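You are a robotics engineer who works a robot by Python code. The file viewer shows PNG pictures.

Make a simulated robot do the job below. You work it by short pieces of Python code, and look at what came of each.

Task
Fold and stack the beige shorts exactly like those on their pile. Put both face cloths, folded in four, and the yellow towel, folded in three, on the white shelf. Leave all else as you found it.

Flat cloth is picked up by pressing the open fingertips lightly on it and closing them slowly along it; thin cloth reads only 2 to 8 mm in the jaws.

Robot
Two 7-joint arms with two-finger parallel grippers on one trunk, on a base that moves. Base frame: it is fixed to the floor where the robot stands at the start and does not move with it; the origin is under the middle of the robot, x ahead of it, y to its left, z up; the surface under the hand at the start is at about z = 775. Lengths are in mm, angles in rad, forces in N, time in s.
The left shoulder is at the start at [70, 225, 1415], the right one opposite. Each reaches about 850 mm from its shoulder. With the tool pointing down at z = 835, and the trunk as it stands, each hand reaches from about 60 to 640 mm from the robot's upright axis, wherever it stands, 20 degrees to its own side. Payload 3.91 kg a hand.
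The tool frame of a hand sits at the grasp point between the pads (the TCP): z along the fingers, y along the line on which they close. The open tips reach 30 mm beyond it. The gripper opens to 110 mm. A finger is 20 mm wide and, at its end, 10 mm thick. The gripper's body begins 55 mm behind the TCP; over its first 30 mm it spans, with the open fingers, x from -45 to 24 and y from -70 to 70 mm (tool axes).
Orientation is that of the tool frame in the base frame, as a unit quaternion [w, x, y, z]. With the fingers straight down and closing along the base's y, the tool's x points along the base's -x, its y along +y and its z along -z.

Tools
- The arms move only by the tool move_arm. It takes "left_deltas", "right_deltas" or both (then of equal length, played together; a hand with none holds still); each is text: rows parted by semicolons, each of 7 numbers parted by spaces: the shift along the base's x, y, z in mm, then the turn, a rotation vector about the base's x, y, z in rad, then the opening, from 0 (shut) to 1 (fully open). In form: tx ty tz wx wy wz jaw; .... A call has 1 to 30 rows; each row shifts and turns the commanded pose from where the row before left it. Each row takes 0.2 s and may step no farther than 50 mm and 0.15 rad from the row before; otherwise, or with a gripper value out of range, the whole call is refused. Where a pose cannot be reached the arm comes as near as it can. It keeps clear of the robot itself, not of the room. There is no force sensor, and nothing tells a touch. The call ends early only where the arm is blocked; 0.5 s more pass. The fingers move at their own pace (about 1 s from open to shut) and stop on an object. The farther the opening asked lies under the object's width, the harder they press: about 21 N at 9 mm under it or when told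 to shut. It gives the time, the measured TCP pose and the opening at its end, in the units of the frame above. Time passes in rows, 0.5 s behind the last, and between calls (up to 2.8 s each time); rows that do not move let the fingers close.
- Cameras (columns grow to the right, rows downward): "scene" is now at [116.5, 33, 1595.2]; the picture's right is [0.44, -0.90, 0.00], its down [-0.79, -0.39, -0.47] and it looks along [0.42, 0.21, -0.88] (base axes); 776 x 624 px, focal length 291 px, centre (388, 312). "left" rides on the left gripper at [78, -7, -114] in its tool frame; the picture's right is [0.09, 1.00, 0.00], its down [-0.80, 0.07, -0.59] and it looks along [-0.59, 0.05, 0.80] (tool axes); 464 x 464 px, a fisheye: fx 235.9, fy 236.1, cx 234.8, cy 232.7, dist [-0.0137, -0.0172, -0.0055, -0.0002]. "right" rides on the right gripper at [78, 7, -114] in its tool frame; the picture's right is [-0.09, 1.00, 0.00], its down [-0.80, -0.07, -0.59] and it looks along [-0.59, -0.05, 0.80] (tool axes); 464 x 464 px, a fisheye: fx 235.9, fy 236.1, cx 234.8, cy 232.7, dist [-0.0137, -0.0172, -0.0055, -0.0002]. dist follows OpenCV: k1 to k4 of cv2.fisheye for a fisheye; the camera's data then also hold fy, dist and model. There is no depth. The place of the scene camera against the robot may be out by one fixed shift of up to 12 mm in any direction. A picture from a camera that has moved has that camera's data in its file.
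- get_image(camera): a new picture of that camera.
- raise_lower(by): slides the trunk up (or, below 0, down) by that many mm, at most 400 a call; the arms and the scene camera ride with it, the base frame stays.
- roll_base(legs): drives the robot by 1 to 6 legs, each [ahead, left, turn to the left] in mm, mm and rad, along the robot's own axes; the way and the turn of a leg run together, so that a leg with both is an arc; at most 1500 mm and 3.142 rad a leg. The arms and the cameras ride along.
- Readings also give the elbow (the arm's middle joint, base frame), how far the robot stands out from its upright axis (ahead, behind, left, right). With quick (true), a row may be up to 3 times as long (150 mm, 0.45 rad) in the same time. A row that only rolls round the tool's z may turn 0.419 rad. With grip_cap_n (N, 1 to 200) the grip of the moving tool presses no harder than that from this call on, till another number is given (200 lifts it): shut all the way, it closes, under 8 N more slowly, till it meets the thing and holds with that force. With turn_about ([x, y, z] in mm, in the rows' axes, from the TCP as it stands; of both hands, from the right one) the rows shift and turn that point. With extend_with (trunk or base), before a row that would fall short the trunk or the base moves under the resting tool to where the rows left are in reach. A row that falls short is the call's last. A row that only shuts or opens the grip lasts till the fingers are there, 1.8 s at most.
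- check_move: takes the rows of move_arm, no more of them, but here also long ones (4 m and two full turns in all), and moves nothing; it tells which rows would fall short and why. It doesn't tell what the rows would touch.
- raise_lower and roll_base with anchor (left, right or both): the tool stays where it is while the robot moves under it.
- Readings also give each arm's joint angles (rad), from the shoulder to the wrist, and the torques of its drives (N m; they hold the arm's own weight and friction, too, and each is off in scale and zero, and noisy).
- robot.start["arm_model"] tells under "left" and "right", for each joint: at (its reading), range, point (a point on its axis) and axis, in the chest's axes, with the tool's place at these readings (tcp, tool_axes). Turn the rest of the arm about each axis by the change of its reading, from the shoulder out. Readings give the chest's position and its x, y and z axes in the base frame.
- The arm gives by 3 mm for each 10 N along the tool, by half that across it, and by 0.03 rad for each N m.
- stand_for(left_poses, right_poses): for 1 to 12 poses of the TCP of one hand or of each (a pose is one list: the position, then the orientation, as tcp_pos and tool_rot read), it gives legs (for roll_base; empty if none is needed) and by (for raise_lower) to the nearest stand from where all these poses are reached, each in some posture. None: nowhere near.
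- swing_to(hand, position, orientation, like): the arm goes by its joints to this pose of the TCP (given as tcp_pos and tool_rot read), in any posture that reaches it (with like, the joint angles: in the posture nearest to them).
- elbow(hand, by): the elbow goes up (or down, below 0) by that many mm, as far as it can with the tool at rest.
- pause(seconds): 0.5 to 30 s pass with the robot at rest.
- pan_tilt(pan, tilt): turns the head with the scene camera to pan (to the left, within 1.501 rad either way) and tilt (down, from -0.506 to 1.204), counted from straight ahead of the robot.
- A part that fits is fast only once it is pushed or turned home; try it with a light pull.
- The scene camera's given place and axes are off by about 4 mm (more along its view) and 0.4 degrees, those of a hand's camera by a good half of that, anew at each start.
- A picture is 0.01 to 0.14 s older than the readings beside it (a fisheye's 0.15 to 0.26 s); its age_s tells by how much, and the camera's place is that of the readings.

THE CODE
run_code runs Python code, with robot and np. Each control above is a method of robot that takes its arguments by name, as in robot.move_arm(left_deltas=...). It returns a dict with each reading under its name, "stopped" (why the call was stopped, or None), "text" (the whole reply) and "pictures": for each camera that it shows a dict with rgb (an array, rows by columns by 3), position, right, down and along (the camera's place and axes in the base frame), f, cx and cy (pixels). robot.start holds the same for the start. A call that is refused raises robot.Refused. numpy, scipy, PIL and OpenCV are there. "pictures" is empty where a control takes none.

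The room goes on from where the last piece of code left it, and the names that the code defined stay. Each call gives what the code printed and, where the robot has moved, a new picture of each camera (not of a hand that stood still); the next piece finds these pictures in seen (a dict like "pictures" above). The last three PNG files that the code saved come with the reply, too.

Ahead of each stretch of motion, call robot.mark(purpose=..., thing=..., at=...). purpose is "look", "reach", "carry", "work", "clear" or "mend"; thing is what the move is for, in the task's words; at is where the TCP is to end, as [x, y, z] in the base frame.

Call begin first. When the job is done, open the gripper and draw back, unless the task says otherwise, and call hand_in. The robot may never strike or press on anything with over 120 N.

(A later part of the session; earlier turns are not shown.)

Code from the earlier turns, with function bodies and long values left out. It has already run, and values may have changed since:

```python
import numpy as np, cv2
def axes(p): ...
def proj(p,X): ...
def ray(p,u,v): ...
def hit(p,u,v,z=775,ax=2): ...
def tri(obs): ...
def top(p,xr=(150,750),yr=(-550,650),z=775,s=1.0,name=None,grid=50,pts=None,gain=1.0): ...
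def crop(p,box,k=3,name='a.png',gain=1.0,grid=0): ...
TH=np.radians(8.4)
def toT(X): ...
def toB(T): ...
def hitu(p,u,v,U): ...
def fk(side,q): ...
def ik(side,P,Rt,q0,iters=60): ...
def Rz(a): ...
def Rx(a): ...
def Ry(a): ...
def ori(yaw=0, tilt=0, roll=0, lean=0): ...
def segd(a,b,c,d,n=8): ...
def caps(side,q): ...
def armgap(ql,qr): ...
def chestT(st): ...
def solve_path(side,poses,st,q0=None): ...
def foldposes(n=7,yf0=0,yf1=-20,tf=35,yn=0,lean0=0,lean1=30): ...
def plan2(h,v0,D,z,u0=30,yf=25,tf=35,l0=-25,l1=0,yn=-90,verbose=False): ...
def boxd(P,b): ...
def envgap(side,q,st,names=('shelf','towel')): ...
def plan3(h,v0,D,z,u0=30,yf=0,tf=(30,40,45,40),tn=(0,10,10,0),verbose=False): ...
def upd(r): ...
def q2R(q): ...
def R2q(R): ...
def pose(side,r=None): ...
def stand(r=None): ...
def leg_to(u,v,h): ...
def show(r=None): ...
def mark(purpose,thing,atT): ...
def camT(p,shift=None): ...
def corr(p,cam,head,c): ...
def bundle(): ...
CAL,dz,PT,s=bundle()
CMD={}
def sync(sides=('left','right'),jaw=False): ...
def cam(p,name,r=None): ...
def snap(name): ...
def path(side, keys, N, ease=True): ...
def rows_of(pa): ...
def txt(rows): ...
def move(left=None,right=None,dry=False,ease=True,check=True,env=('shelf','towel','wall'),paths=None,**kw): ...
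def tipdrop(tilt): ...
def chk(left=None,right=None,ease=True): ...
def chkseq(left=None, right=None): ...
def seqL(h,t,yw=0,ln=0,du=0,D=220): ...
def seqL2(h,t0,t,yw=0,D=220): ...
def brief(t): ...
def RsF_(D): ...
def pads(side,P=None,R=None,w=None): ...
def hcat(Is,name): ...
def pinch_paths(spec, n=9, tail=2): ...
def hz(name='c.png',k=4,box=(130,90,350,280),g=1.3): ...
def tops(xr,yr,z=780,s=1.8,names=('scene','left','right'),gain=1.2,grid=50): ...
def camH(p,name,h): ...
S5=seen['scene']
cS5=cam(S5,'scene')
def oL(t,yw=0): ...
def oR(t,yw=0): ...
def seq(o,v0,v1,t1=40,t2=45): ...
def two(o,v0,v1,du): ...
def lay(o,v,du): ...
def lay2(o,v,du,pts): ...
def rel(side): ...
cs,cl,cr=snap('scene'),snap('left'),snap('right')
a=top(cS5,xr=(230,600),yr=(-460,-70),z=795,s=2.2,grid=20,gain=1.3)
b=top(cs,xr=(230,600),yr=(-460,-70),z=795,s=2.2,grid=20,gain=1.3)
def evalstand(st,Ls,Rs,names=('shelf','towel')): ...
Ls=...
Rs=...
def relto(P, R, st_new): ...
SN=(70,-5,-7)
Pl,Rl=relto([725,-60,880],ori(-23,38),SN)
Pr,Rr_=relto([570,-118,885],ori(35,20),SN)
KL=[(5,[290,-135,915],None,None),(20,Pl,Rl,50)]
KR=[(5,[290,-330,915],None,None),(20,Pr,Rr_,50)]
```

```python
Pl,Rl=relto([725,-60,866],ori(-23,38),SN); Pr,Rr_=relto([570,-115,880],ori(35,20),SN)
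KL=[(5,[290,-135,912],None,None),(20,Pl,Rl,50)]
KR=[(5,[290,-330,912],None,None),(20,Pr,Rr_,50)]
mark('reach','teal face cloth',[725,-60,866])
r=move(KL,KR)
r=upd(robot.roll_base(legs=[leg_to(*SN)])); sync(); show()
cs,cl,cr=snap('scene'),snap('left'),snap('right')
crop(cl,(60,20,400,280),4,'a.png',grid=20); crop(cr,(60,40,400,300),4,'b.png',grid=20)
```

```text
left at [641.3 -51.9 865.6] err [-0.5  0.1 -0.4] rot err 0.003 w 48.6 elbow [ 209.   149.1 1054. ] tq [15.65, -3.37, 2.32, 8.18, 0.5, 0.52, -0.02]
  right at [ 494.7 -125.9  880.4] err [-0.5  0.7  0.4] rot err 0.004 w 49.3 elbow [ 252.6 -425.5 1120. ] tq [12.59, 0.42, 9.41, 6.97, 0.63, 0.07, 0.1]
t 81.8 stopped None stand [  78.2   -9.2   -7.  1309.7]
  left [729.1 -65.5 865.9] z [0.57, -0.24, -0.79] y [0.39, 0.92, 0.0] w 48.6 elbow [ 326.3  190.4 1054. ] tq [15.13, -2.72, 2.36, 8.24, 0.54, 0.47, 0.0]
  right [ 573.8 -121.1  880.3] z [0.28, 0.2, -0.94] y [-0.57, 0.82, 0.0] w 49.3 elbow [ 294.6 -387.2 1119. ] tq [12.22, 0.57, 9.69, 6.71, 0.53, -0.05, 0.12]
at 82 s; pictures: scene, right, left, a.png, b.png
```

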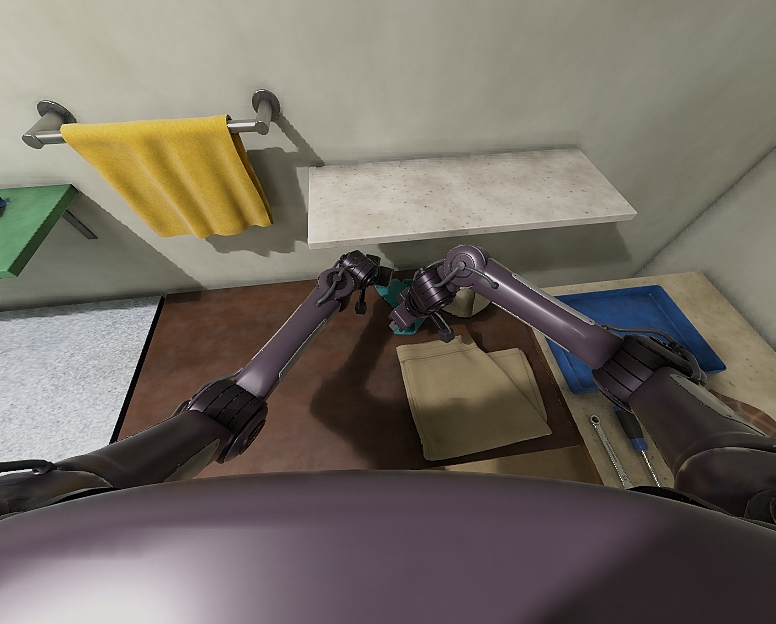

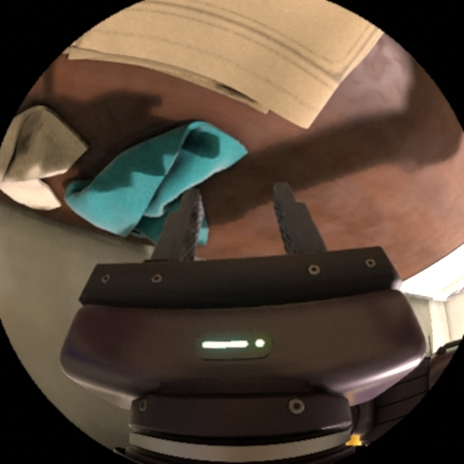

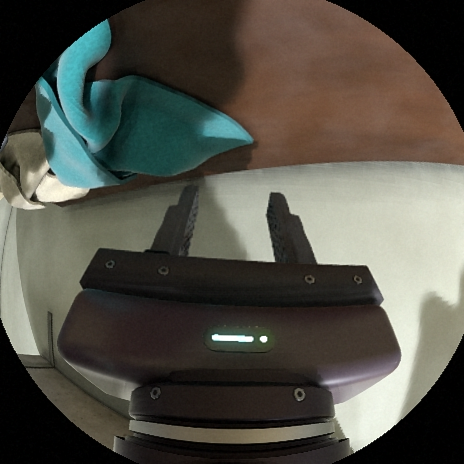

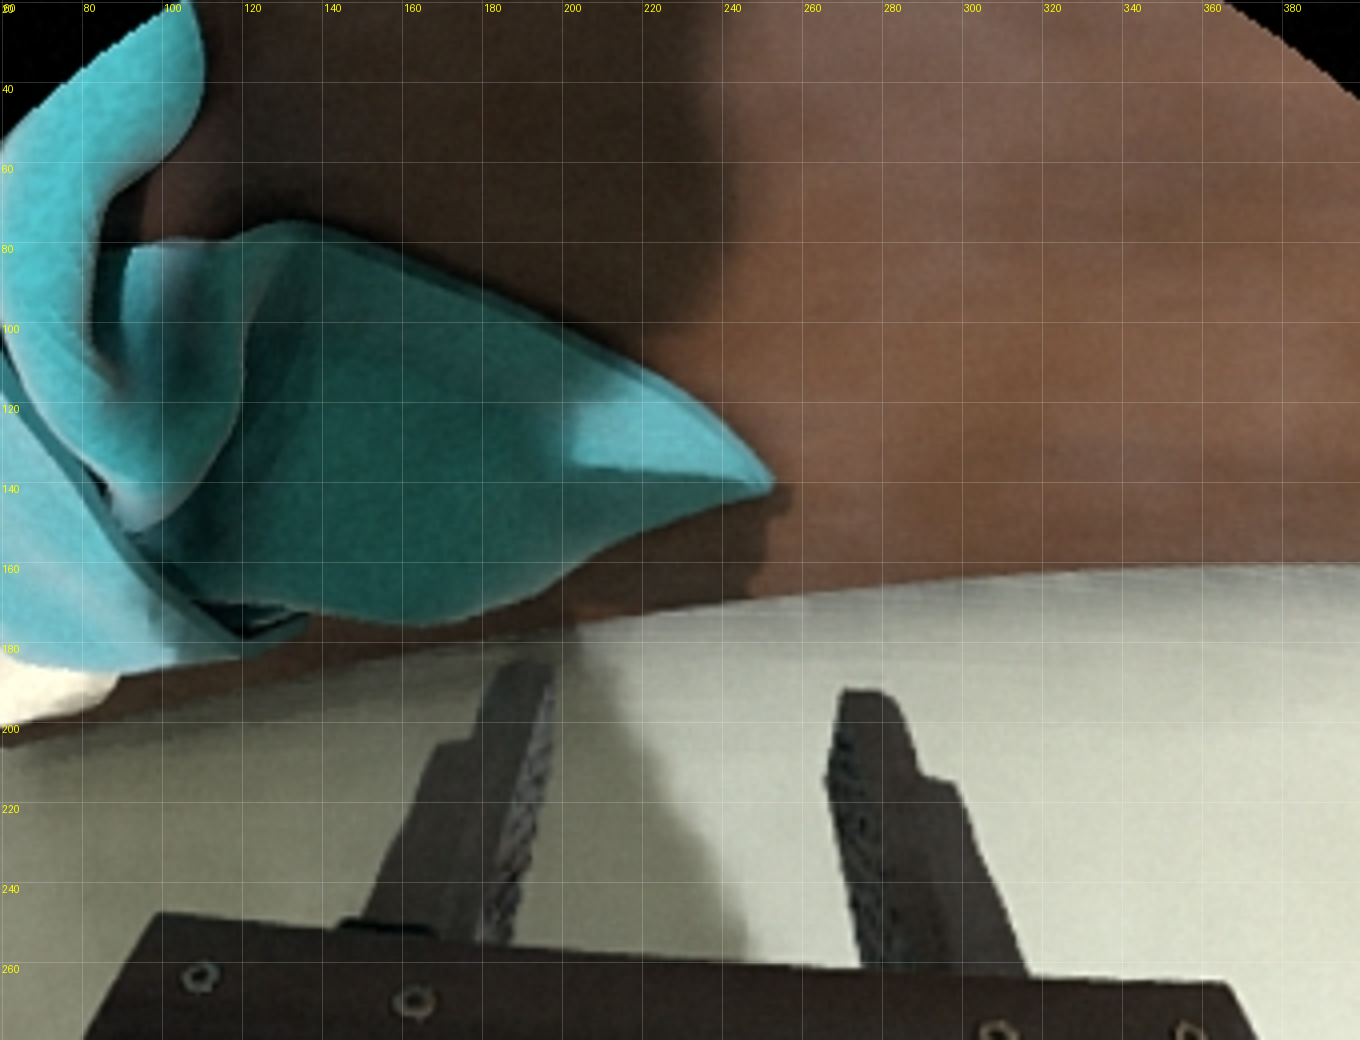

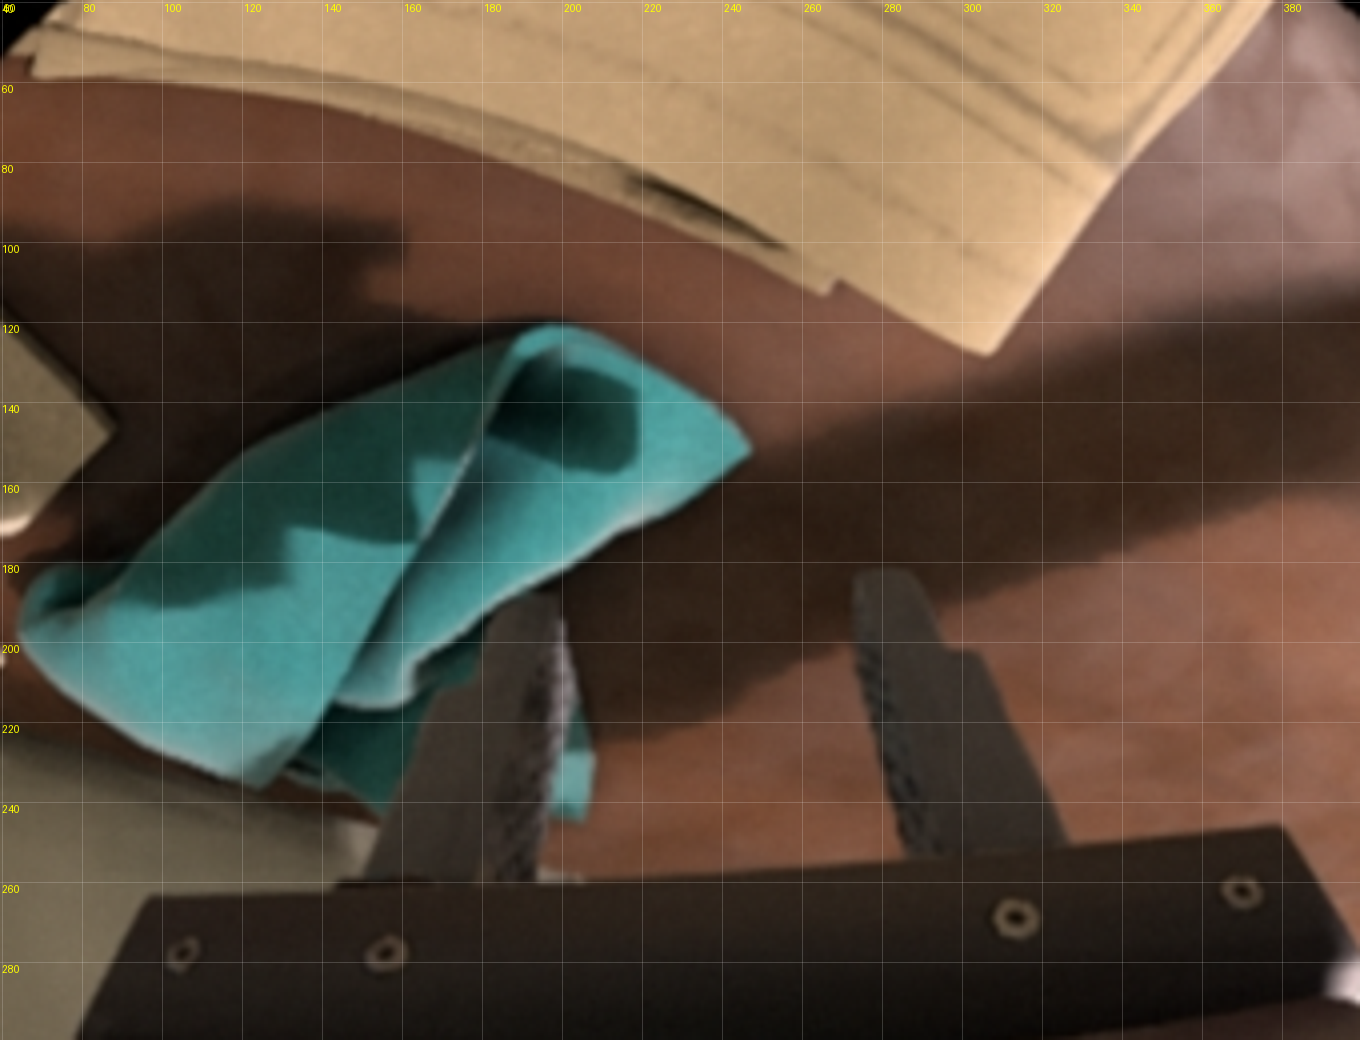

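```python
print('A',tri([(cl,253,140.3),(cS5,380,264),(cr,205,244.5)]),hit(cl,253,140.3,777))
print('B',hit(cr,247.3,151.5,777),tri([(cr,247.3,151.5),(camT(corr(S5,'scene',TH+np.radians(0.4),CAL)),391,307.3)]))
a=top(cl,xr=(660,820),yr=(-170,-20),z=777,s=5,grid=10,gain=1.4); b=top(cr,xr=(520,680),yr=(-200,-50),z=777,s=5,grid=10,gain=1.2); hcat([a,b],'a.png')
```

```text
A (array([755.5, -61.8, 782.9]), [0.3, 1.5, 1.5]) [763.  -63.6 777. ]
B [589.5 -94.7 777. ] (array([587.7, -96. , 779.4]), [0.4, 0.4])
at 82 s; pictures: a.png
```

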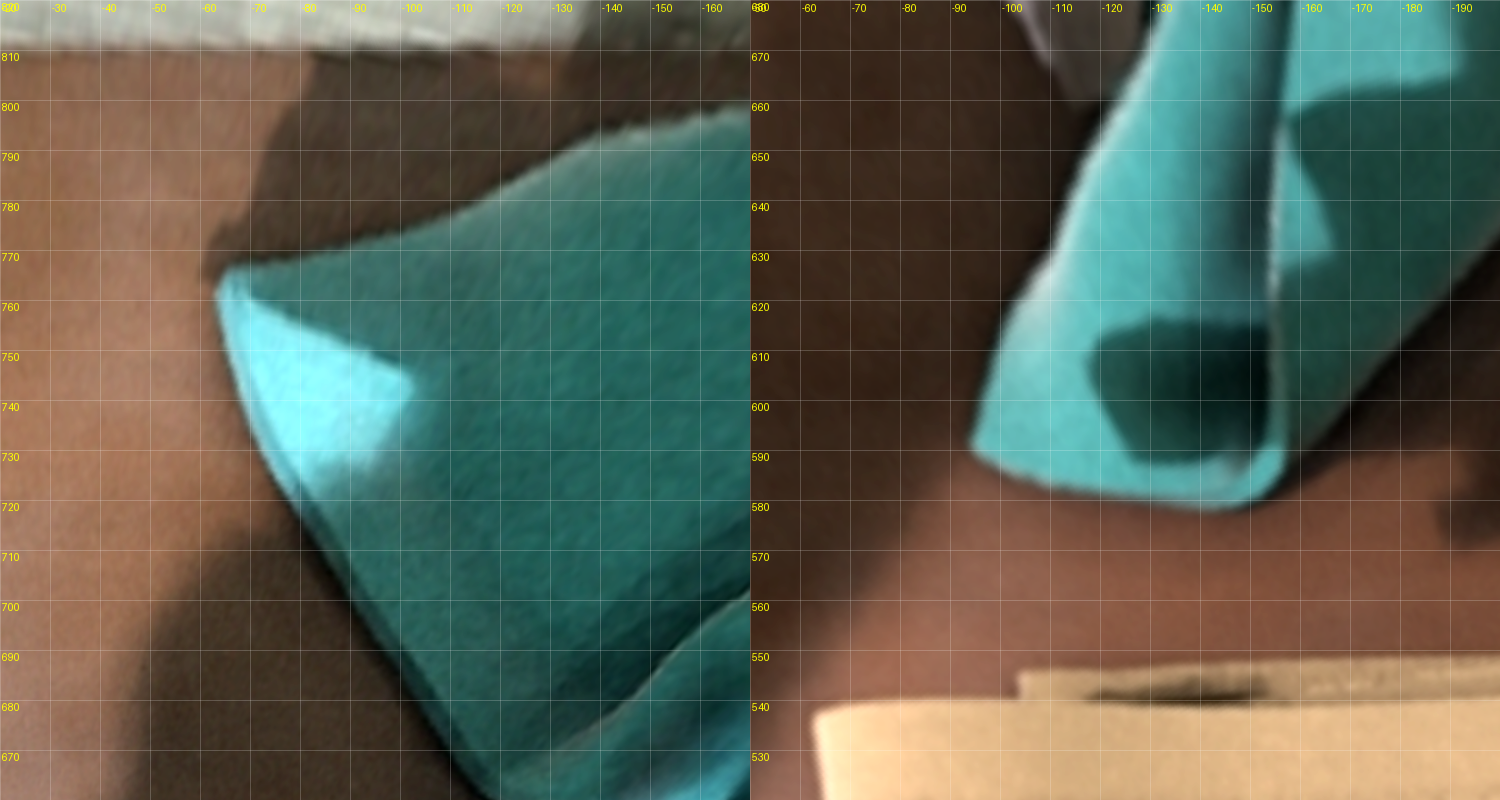

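```python
KL=[(4,[733,-82,828],ori(-26,38),44),(8,[733.6,-84.7,803],None,44)]
KR=[(5,[597,-121,830],ori(30,20),40),(8,[599,-122.5,805],None,40)]
mark('reach','teal face cloth',[733.6,-84.7,803])
r=move(KL,KR); hz('a.png')
```

```text
left at [733.8 -85.5 807.6] err [ 0.2 -0.8  4.6] rot err 0.009 w 43.4 elbow [ 342.2  160.7 1068. ] tq [11.96, -3.31, 1.48, 5.51, -0.18, -0.09, -0.01]
  right at [ 599.7 -122.2  808.9] err [0.7 0.3 3.9] rot err 0.009 w 39.5 elbow [ 297.4 -361.3 1105. ] tq [9.95, -0.04, 6.04, 5.22, -0.05, 0.33, 0.16]
at 84 s; pictures: scene, right, left, a.png
```

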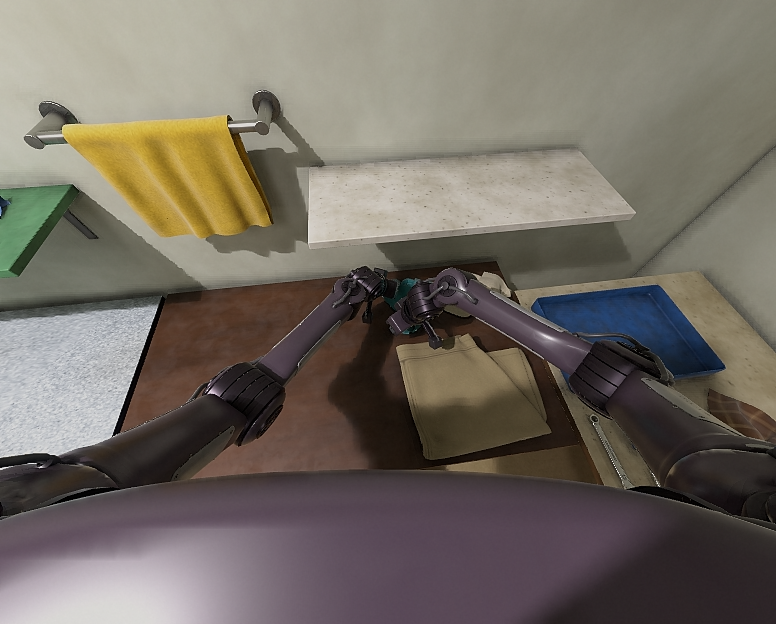

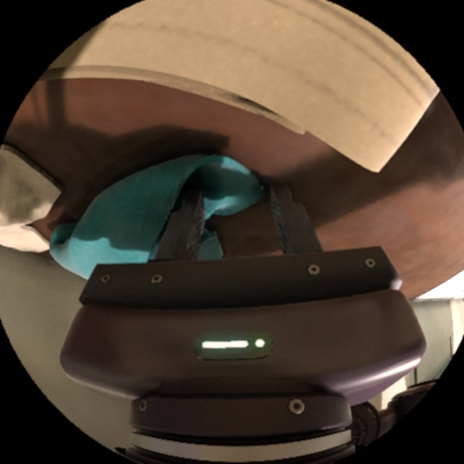

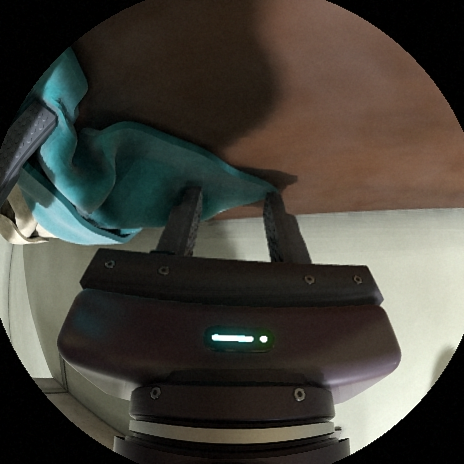

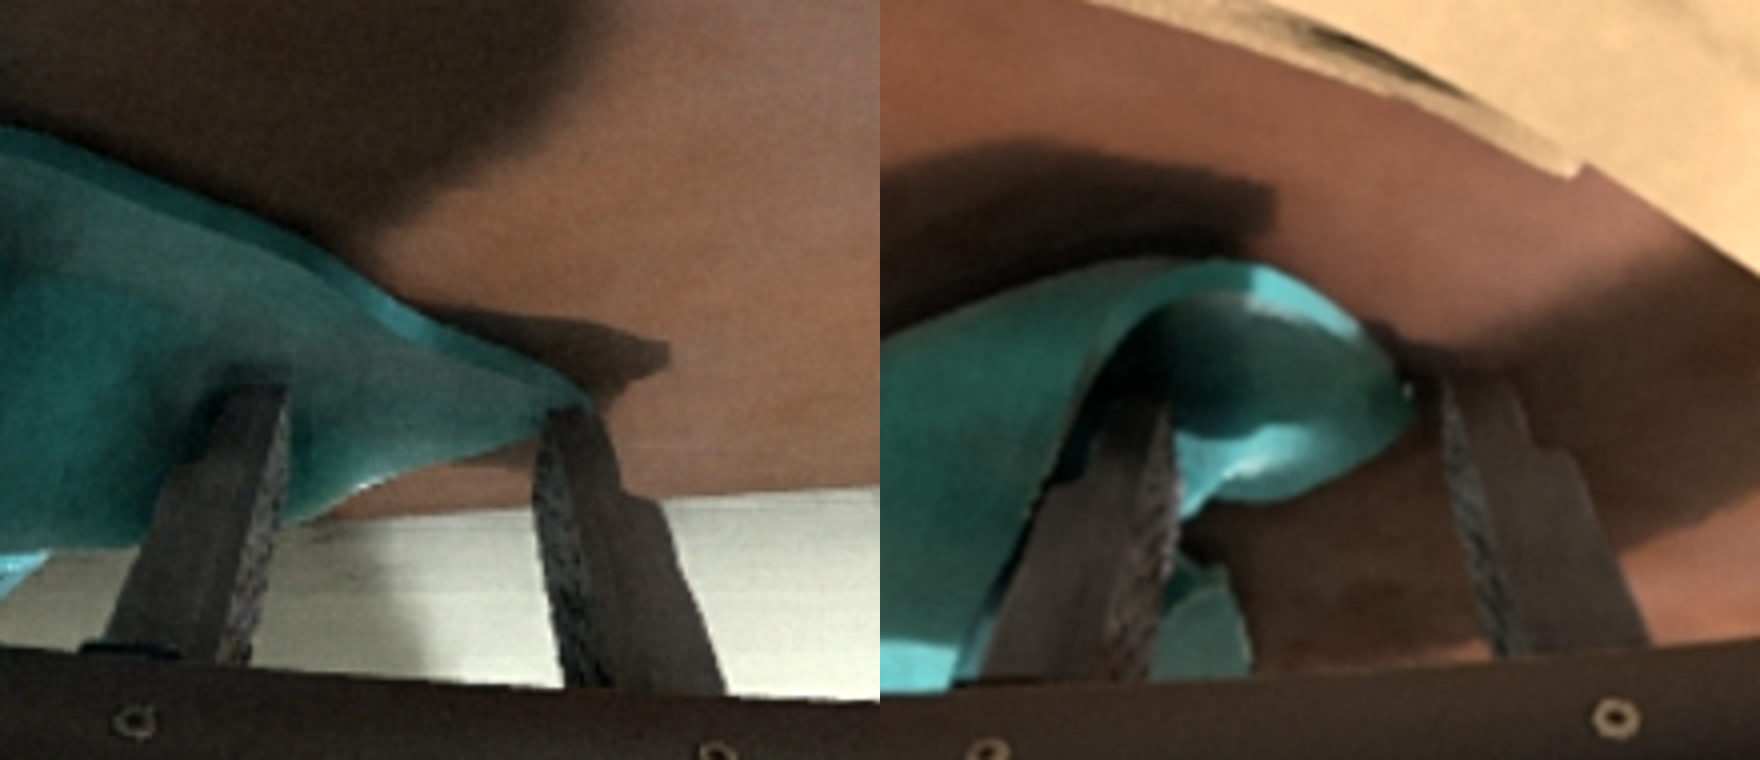

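```python
mark('work','teal face cloth',[726,-102,804])
yl=CMD['left'][1][:,1]; yr=CMD['right'][1][:,1]
r=move(paths=pinch_paths({'left':(-18*yl,1.0),'right':(-12*yr,1.0)},n=8)); hz('a.png',g=1.6)
```

```text
left at [ 726.9 -101.1  807.6] err [ 1.2 -0.2  3.6] rot err 0.009 w 6.3 elbow [ 340.8  151.8 1069. ] tq [12.09, -4.5, 0.76, 5.46, -0.14, -0.07, -0.05]
  right at [ 604.4 -131.2  809.1] err [-0.6  1.7  3.1] rot err 0.009 w 8.8 elbow [ 297.  -364.3 1106. ] tq [11.03, 1.04, 6.99, 4.1, 0.33, -0.34, 0.07]
at 86 s; pictures: scene, right, left, a.png
```

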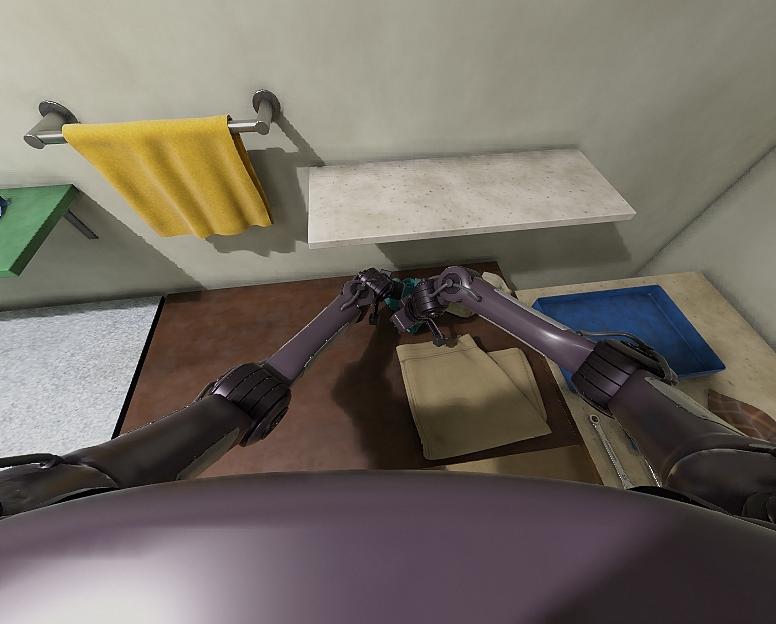

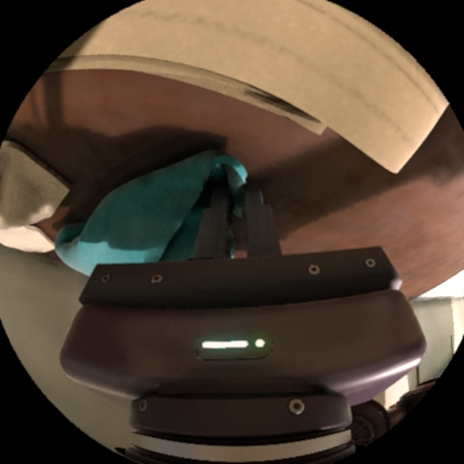

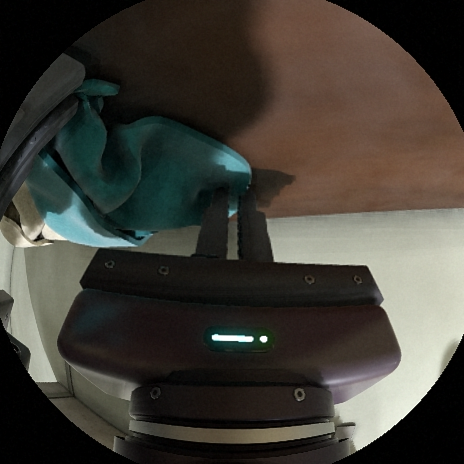

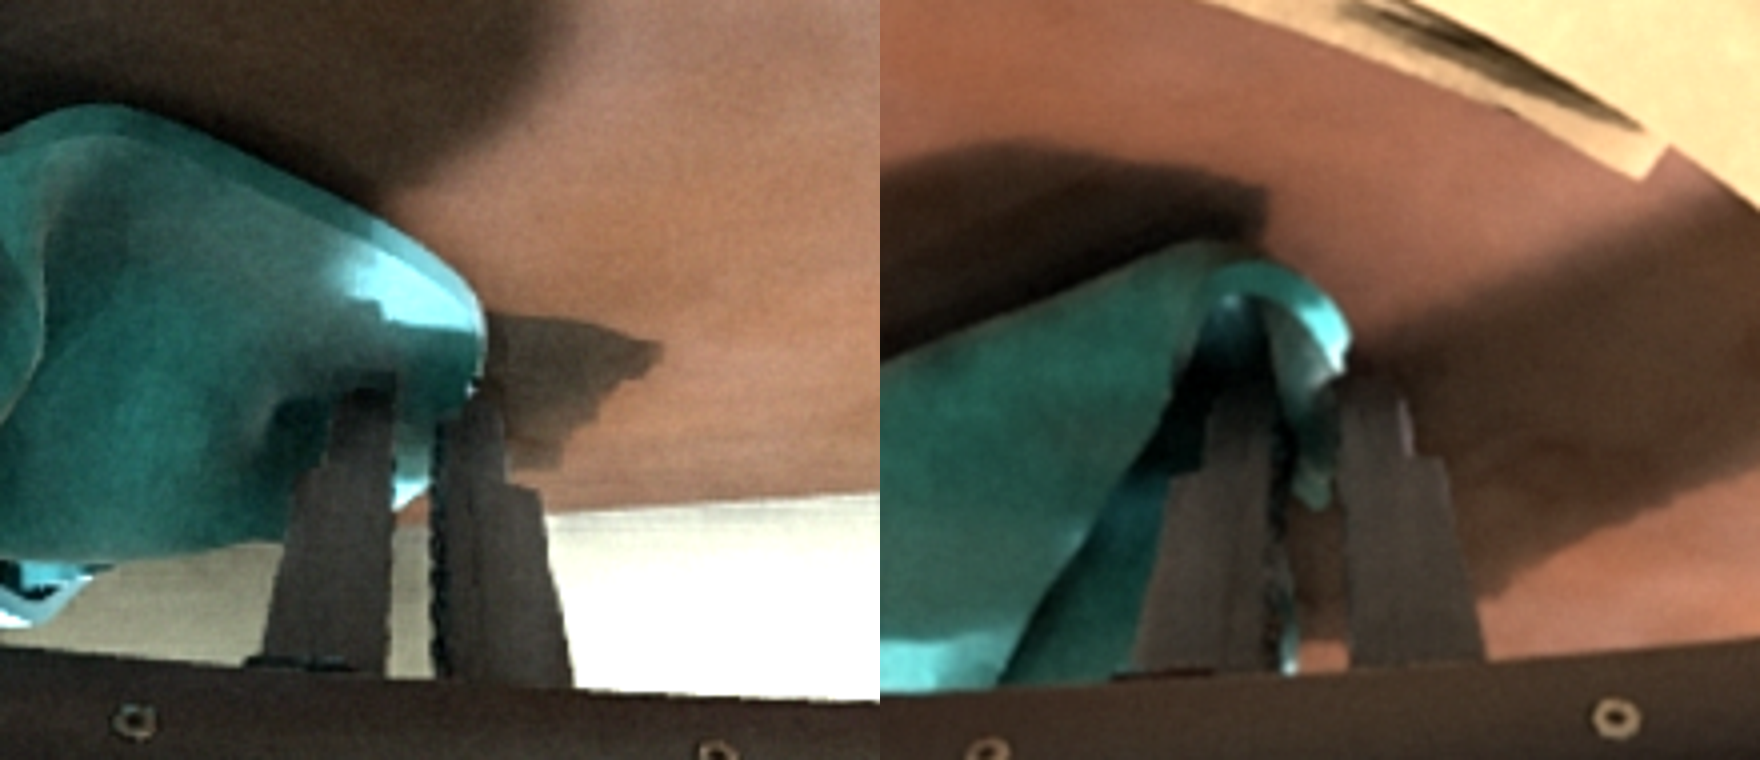

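```python
def tl(t,yw,ty=0): # yaw the closing axis, then tip the fingers toward direction ty by t
    return Rz(np.radians(ty))@Ry(-np.radians(t))@Rz(np.radians(-ty))@ori(yw,0)
for RL,RR in [(tl(40,10,-10),tl(35,75,30)),(tl(45,10,0),tl(45,70,45)),(tl(45,20,0),tl(50,60,45)),(tl(50,10,0),tl(40,80,50))]:
    KL=[(4,[715,-75,850],ori(-24,40),0),(13,[650,130,905],tl(43,-5,-15),0),(24,[570,225,1095],RL,0)]
    KR=[(4,[590,-110,852],ori(33,22),0),(13,[520,0,920],tl(28,50,35),0),(24,[430,80,1095],RR,0)]
    print(brief(chk(KL,KR)))
move(KL,KR,dry=True)
```

```text
ok
ok
ok
ok
left max step 30.1 0.043 rows 24
right max step 25.9 0.066 rows 24
left ik err 0.4 env {'shelf': 37, 'towel': 107, 'wall': 70} q end [-0.05, 1.13, 0.06, 2.39, -1.13, -0.91, 2.24]
right ik err 0.5 env {'shelf': 44, 'towel': 256, 'wall': 183} q end [1.56, 0.24, -1.57, 2.15, -1.1, -0.55, 1.83]
arm gap 14
every row is in reach
at 86 s; pictures: scene
```

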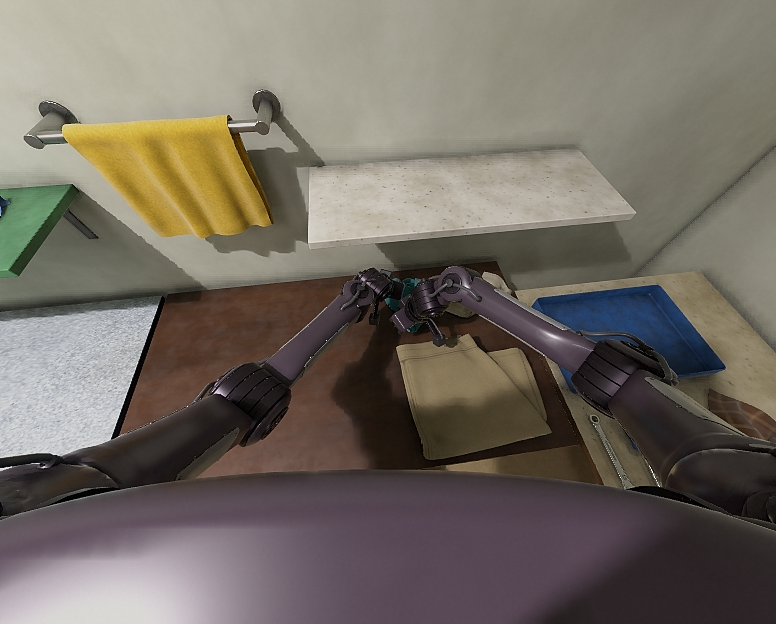

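```python
KL=[(4,[715,-72,850],ori(-24,40),0),(13,[650,135,905],tl(40,-5,-15),0),(24,[570,228,1095],tl(38,15,-10),0)]
KR=[(4,[588,-112,852],ori(33,22),0),(13,[520,0,920],tl(28,50,35),0),(24,[430,80,1095],tl(35,65,35),0)]
mark('work','teal face cloth',[570,228,1095])
r=move(KL,KR)
def views(sb=(200,150,480,440),k=3.3):
    hz('c.png',box=(0,0,464,300),k=2.0,g=1.2); crop(robot.get_image(camera='scene')['pictures']['scene'],sb,k,'b.png',gain=1.3,grid=20)
views()
```

```text
left at [ 569.9  229.9 1094.8] err [-0.1  1.9 -0.2] rot err 0.002 w 3.5 elbow [ 246.2  496.4 1285. ] tq [8.14, 7.0, 7.42, -0.65, 1.03, -0.74, -0.03]
  right at [ 429.7   81.1 1095. ] err [-0.3  1.1  0. ] rot err 0.001 w 8.0 elbow [ 412.5 -273.2 1309. ] tq [9.99, 0.23, 10.78, 0.65, 0.27, -0.61, 0.02]
at 94 s; pictures: scene, right, left, c.png, b.png
```

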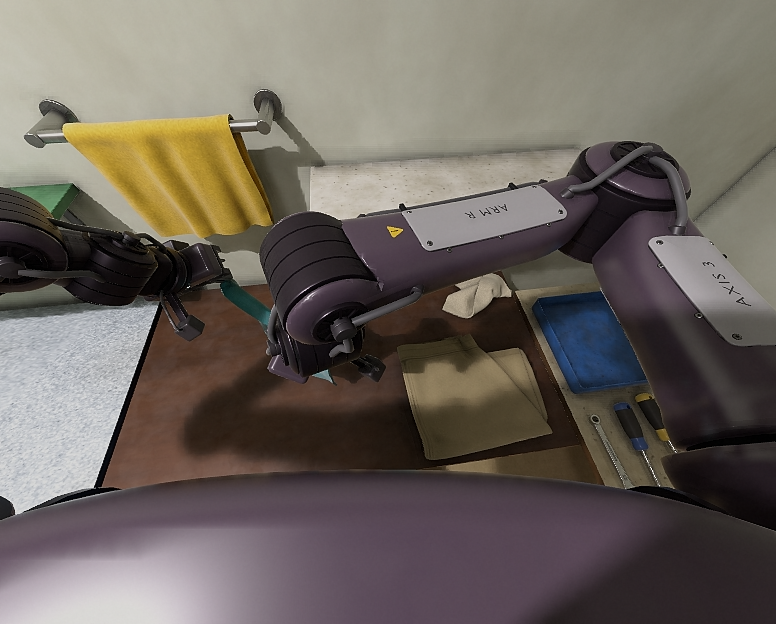

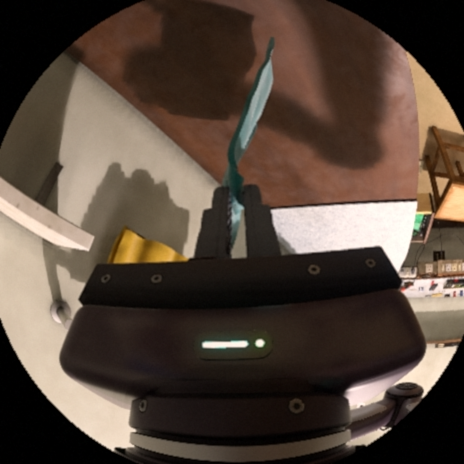

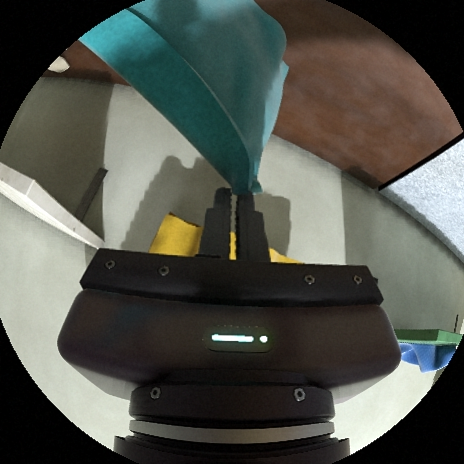

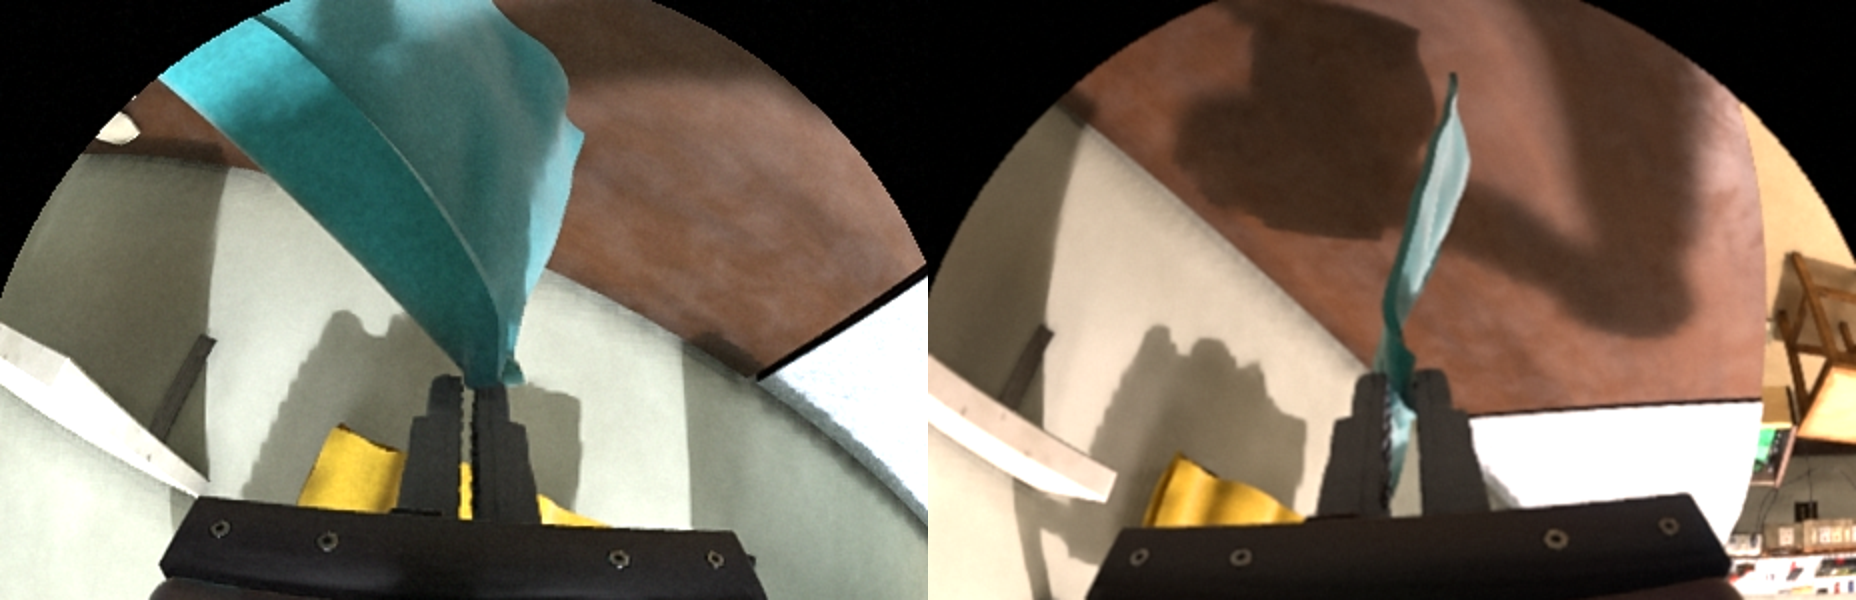

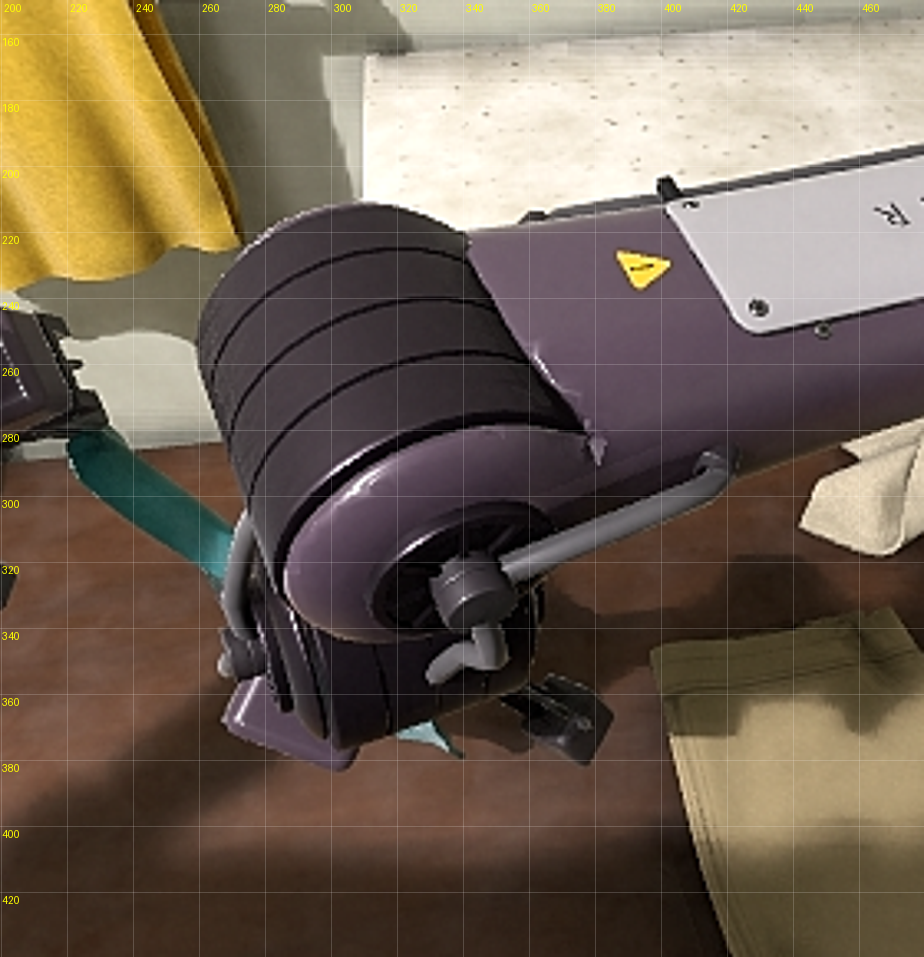

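```python
cs,cl,cr=snap('scene'),snap('left'),snap('right')
hcat([crop(cs,(300,340,370,400),8,None,gain=1.3,grid=10),crop(cr,(200,10,310,210),4,None,grid=10),crop(cl,(190,0,310,210),4,None,grid=10,gain=1.3)],'a.png')
print(pose('left')[0]+30*pose('left')[1][:,2],pose('right')[0]+30*pose('right')[1][:,2])
```

```text
[ 588.1  226.7 1071.2] [ 443.8   91.  1070.4]
at 96 s; pictures: a.png
```

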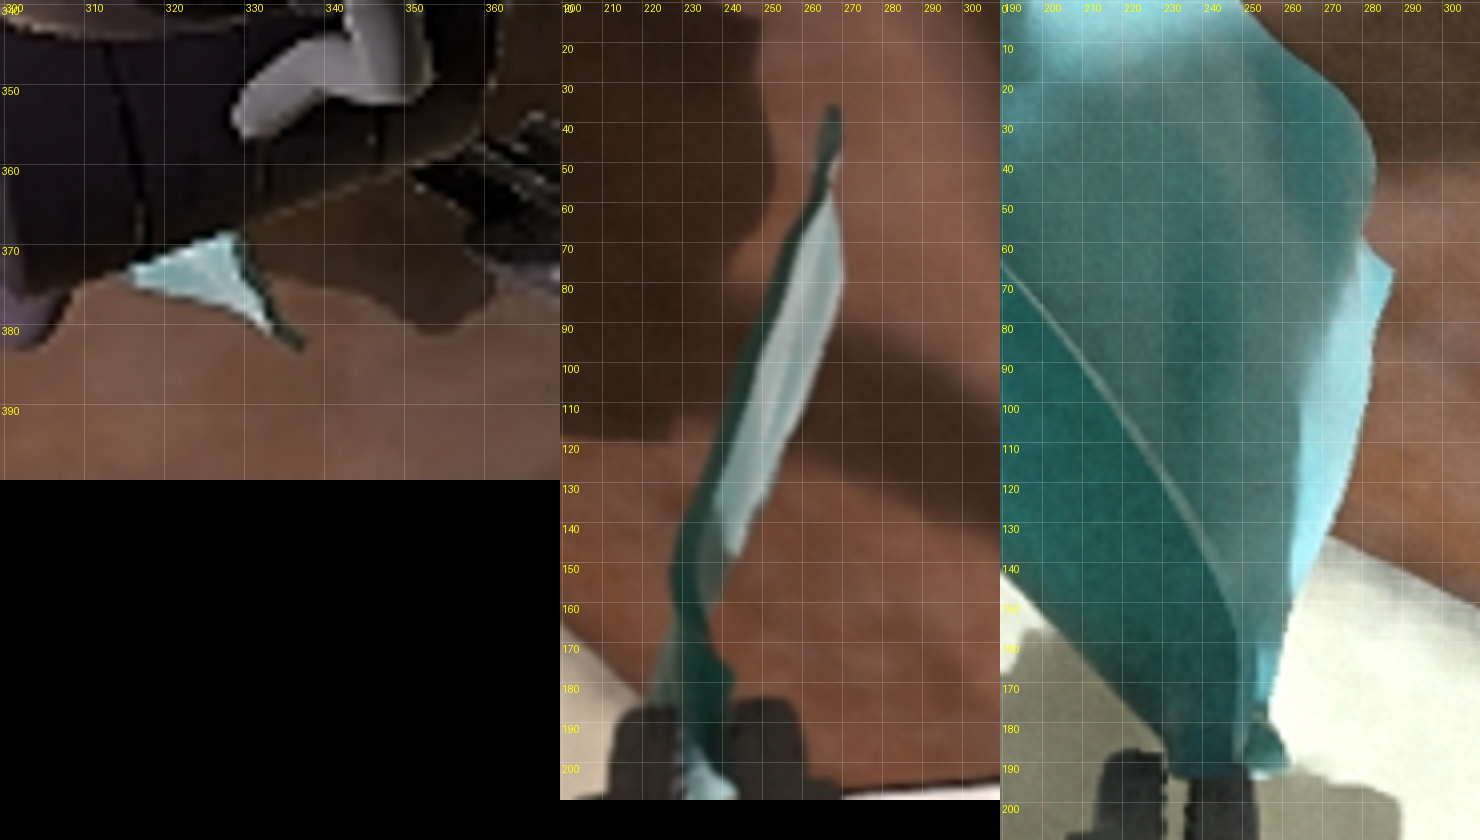

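```python
print('low right',tri([(cs,337.3,383.3),(cr,268,36)]))
print('low left (in sheet plane)'); 
n=np.array([-0.685,0.728,0]); o=np.array([588.1,226.7,1071.2])
for uv in [(287.5,67),(283,40)]:
    d=ray(cl,*uv); print(cl['position']+d*((o-cl['position'])@n)/(d@n))
print('low left',tri([(cl,287.5,67),(cr,243,148)]))
```

```text
low right (array([437.9,  56.4, 842.2]), [0.7, 0.7])
low left (in sheet plane)
[592.8 231.1 858.9]
[570.9 210.5 824.2]
low left (array([591.3, 232.6, 853.3]), [4.2, 4.2])
at 96 s; pictures: none, as the robot has not moved
```

```python
def tcp(tip,R): return np.array(tip,float)-30*R[:,2]
ang=np.radians(-46.6); dv=np.array([np.cos(ang),np.sin(ang),0]); ew=np.array([-np.sin(ang),np.cos(ang),0])  # ew points to the left hand
P0=np.array([442,168,0.]); HW=97
def pair(s,h,RL,RR,hw=None):
    hw=hw or HW; c=P0+s*dv+np.array([0,0,775+h]); return (tcp(c+hw*ew,RL),RL),(tcp(c-hw*ew,RR),RR)
RLa,RRa=tl(35,15,-15),tl(32,68,45); RLb,RRb=tl(30,10,-10),tl(28,72,50); RLc,RRc=ori(-2,20),ori(88,18)
SEQ=[(7,pair(-12,250,RLa,RRa)),(10,pair(22,212,RLa,RRa)),(19,pair(160,98,RLb,RRb))]
KL=[(k,a[0],a[1],0) for k,(a,b) in SEQ]; KR=[(k,b[0],b[1],0) for k,(a,b) in SEQ]
move(KL,KR,dry=True)
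full=[x for k,x in SEQ]+[pair(90,80,tl(25,5,-5),tl(22,80,70)),pair(45,10,RLc,RRc)]
print(brief(chkseq([a for a,b in full],[b for a,b in full])))
```

```text
left max step 26.7 0.023 rows 19
right max step 26.5 0.024 rows 19
left ik err 2.9 env {'shelf': 65, 'towel': 131, 'wall': 189} q end [0.13, 0.52, -0.34, 1.81, -0.8, -1.1, 1.59]
right ik err 0.4 env {'shelf': 122, 'towel': 282, 'wall': 297} q end [0.75, 0.54, -1.28, 1.87, -0.95, -0.72, 1.0]
arm gap 105
every row is in reach
ok
at 96 s; pictures: scene
```

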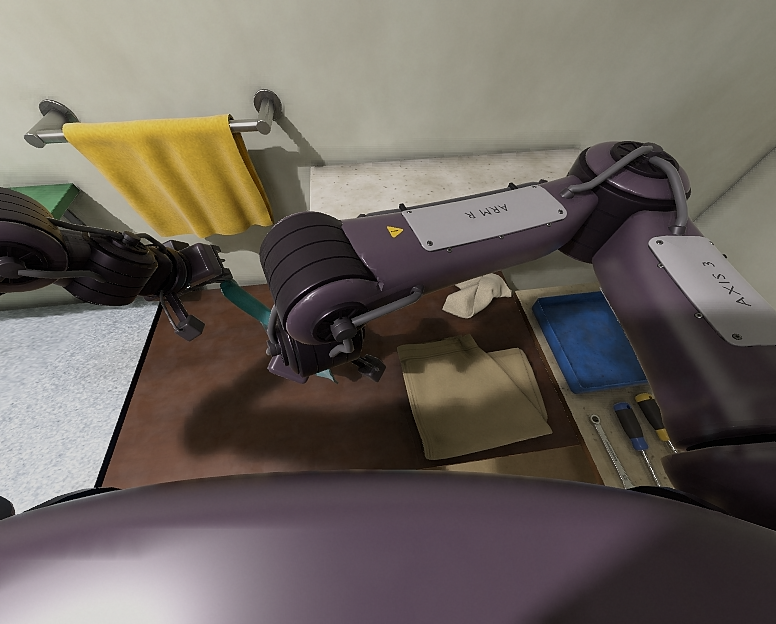

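```python
mark('work','teal face cloth',KR[-1][1])
r=move(KL,KR)
views(sb=(220,230,460,460),k=4)
top(snap('scene'),xr=(280,720),yr=(-120,320),z=777,s=2.2,name='a.png',gain=1.3,grid=20)
```

```text
left at [607.5 121.8 899. ] err [-0.1  0.8  0. ] rot err 0.004 w 3.5 elbow [ 336.   413.4 1168. ] tq [12.65, 3.52, 7.64, 3.9, 0.74, -0.29, 0.0]
  right at [471.9 -24.9 899.6] err [-0.5  0.8  0.1] rot err 0.007 w 7.7 elbow [ 380.1 -376.6 1277. ] tq [11.85, -0.4, 10.34, 2.8, 0.76, -0.25, 0.07]
at 101 s; pictures: scene, right, left, c.png, b.png, a.png
```

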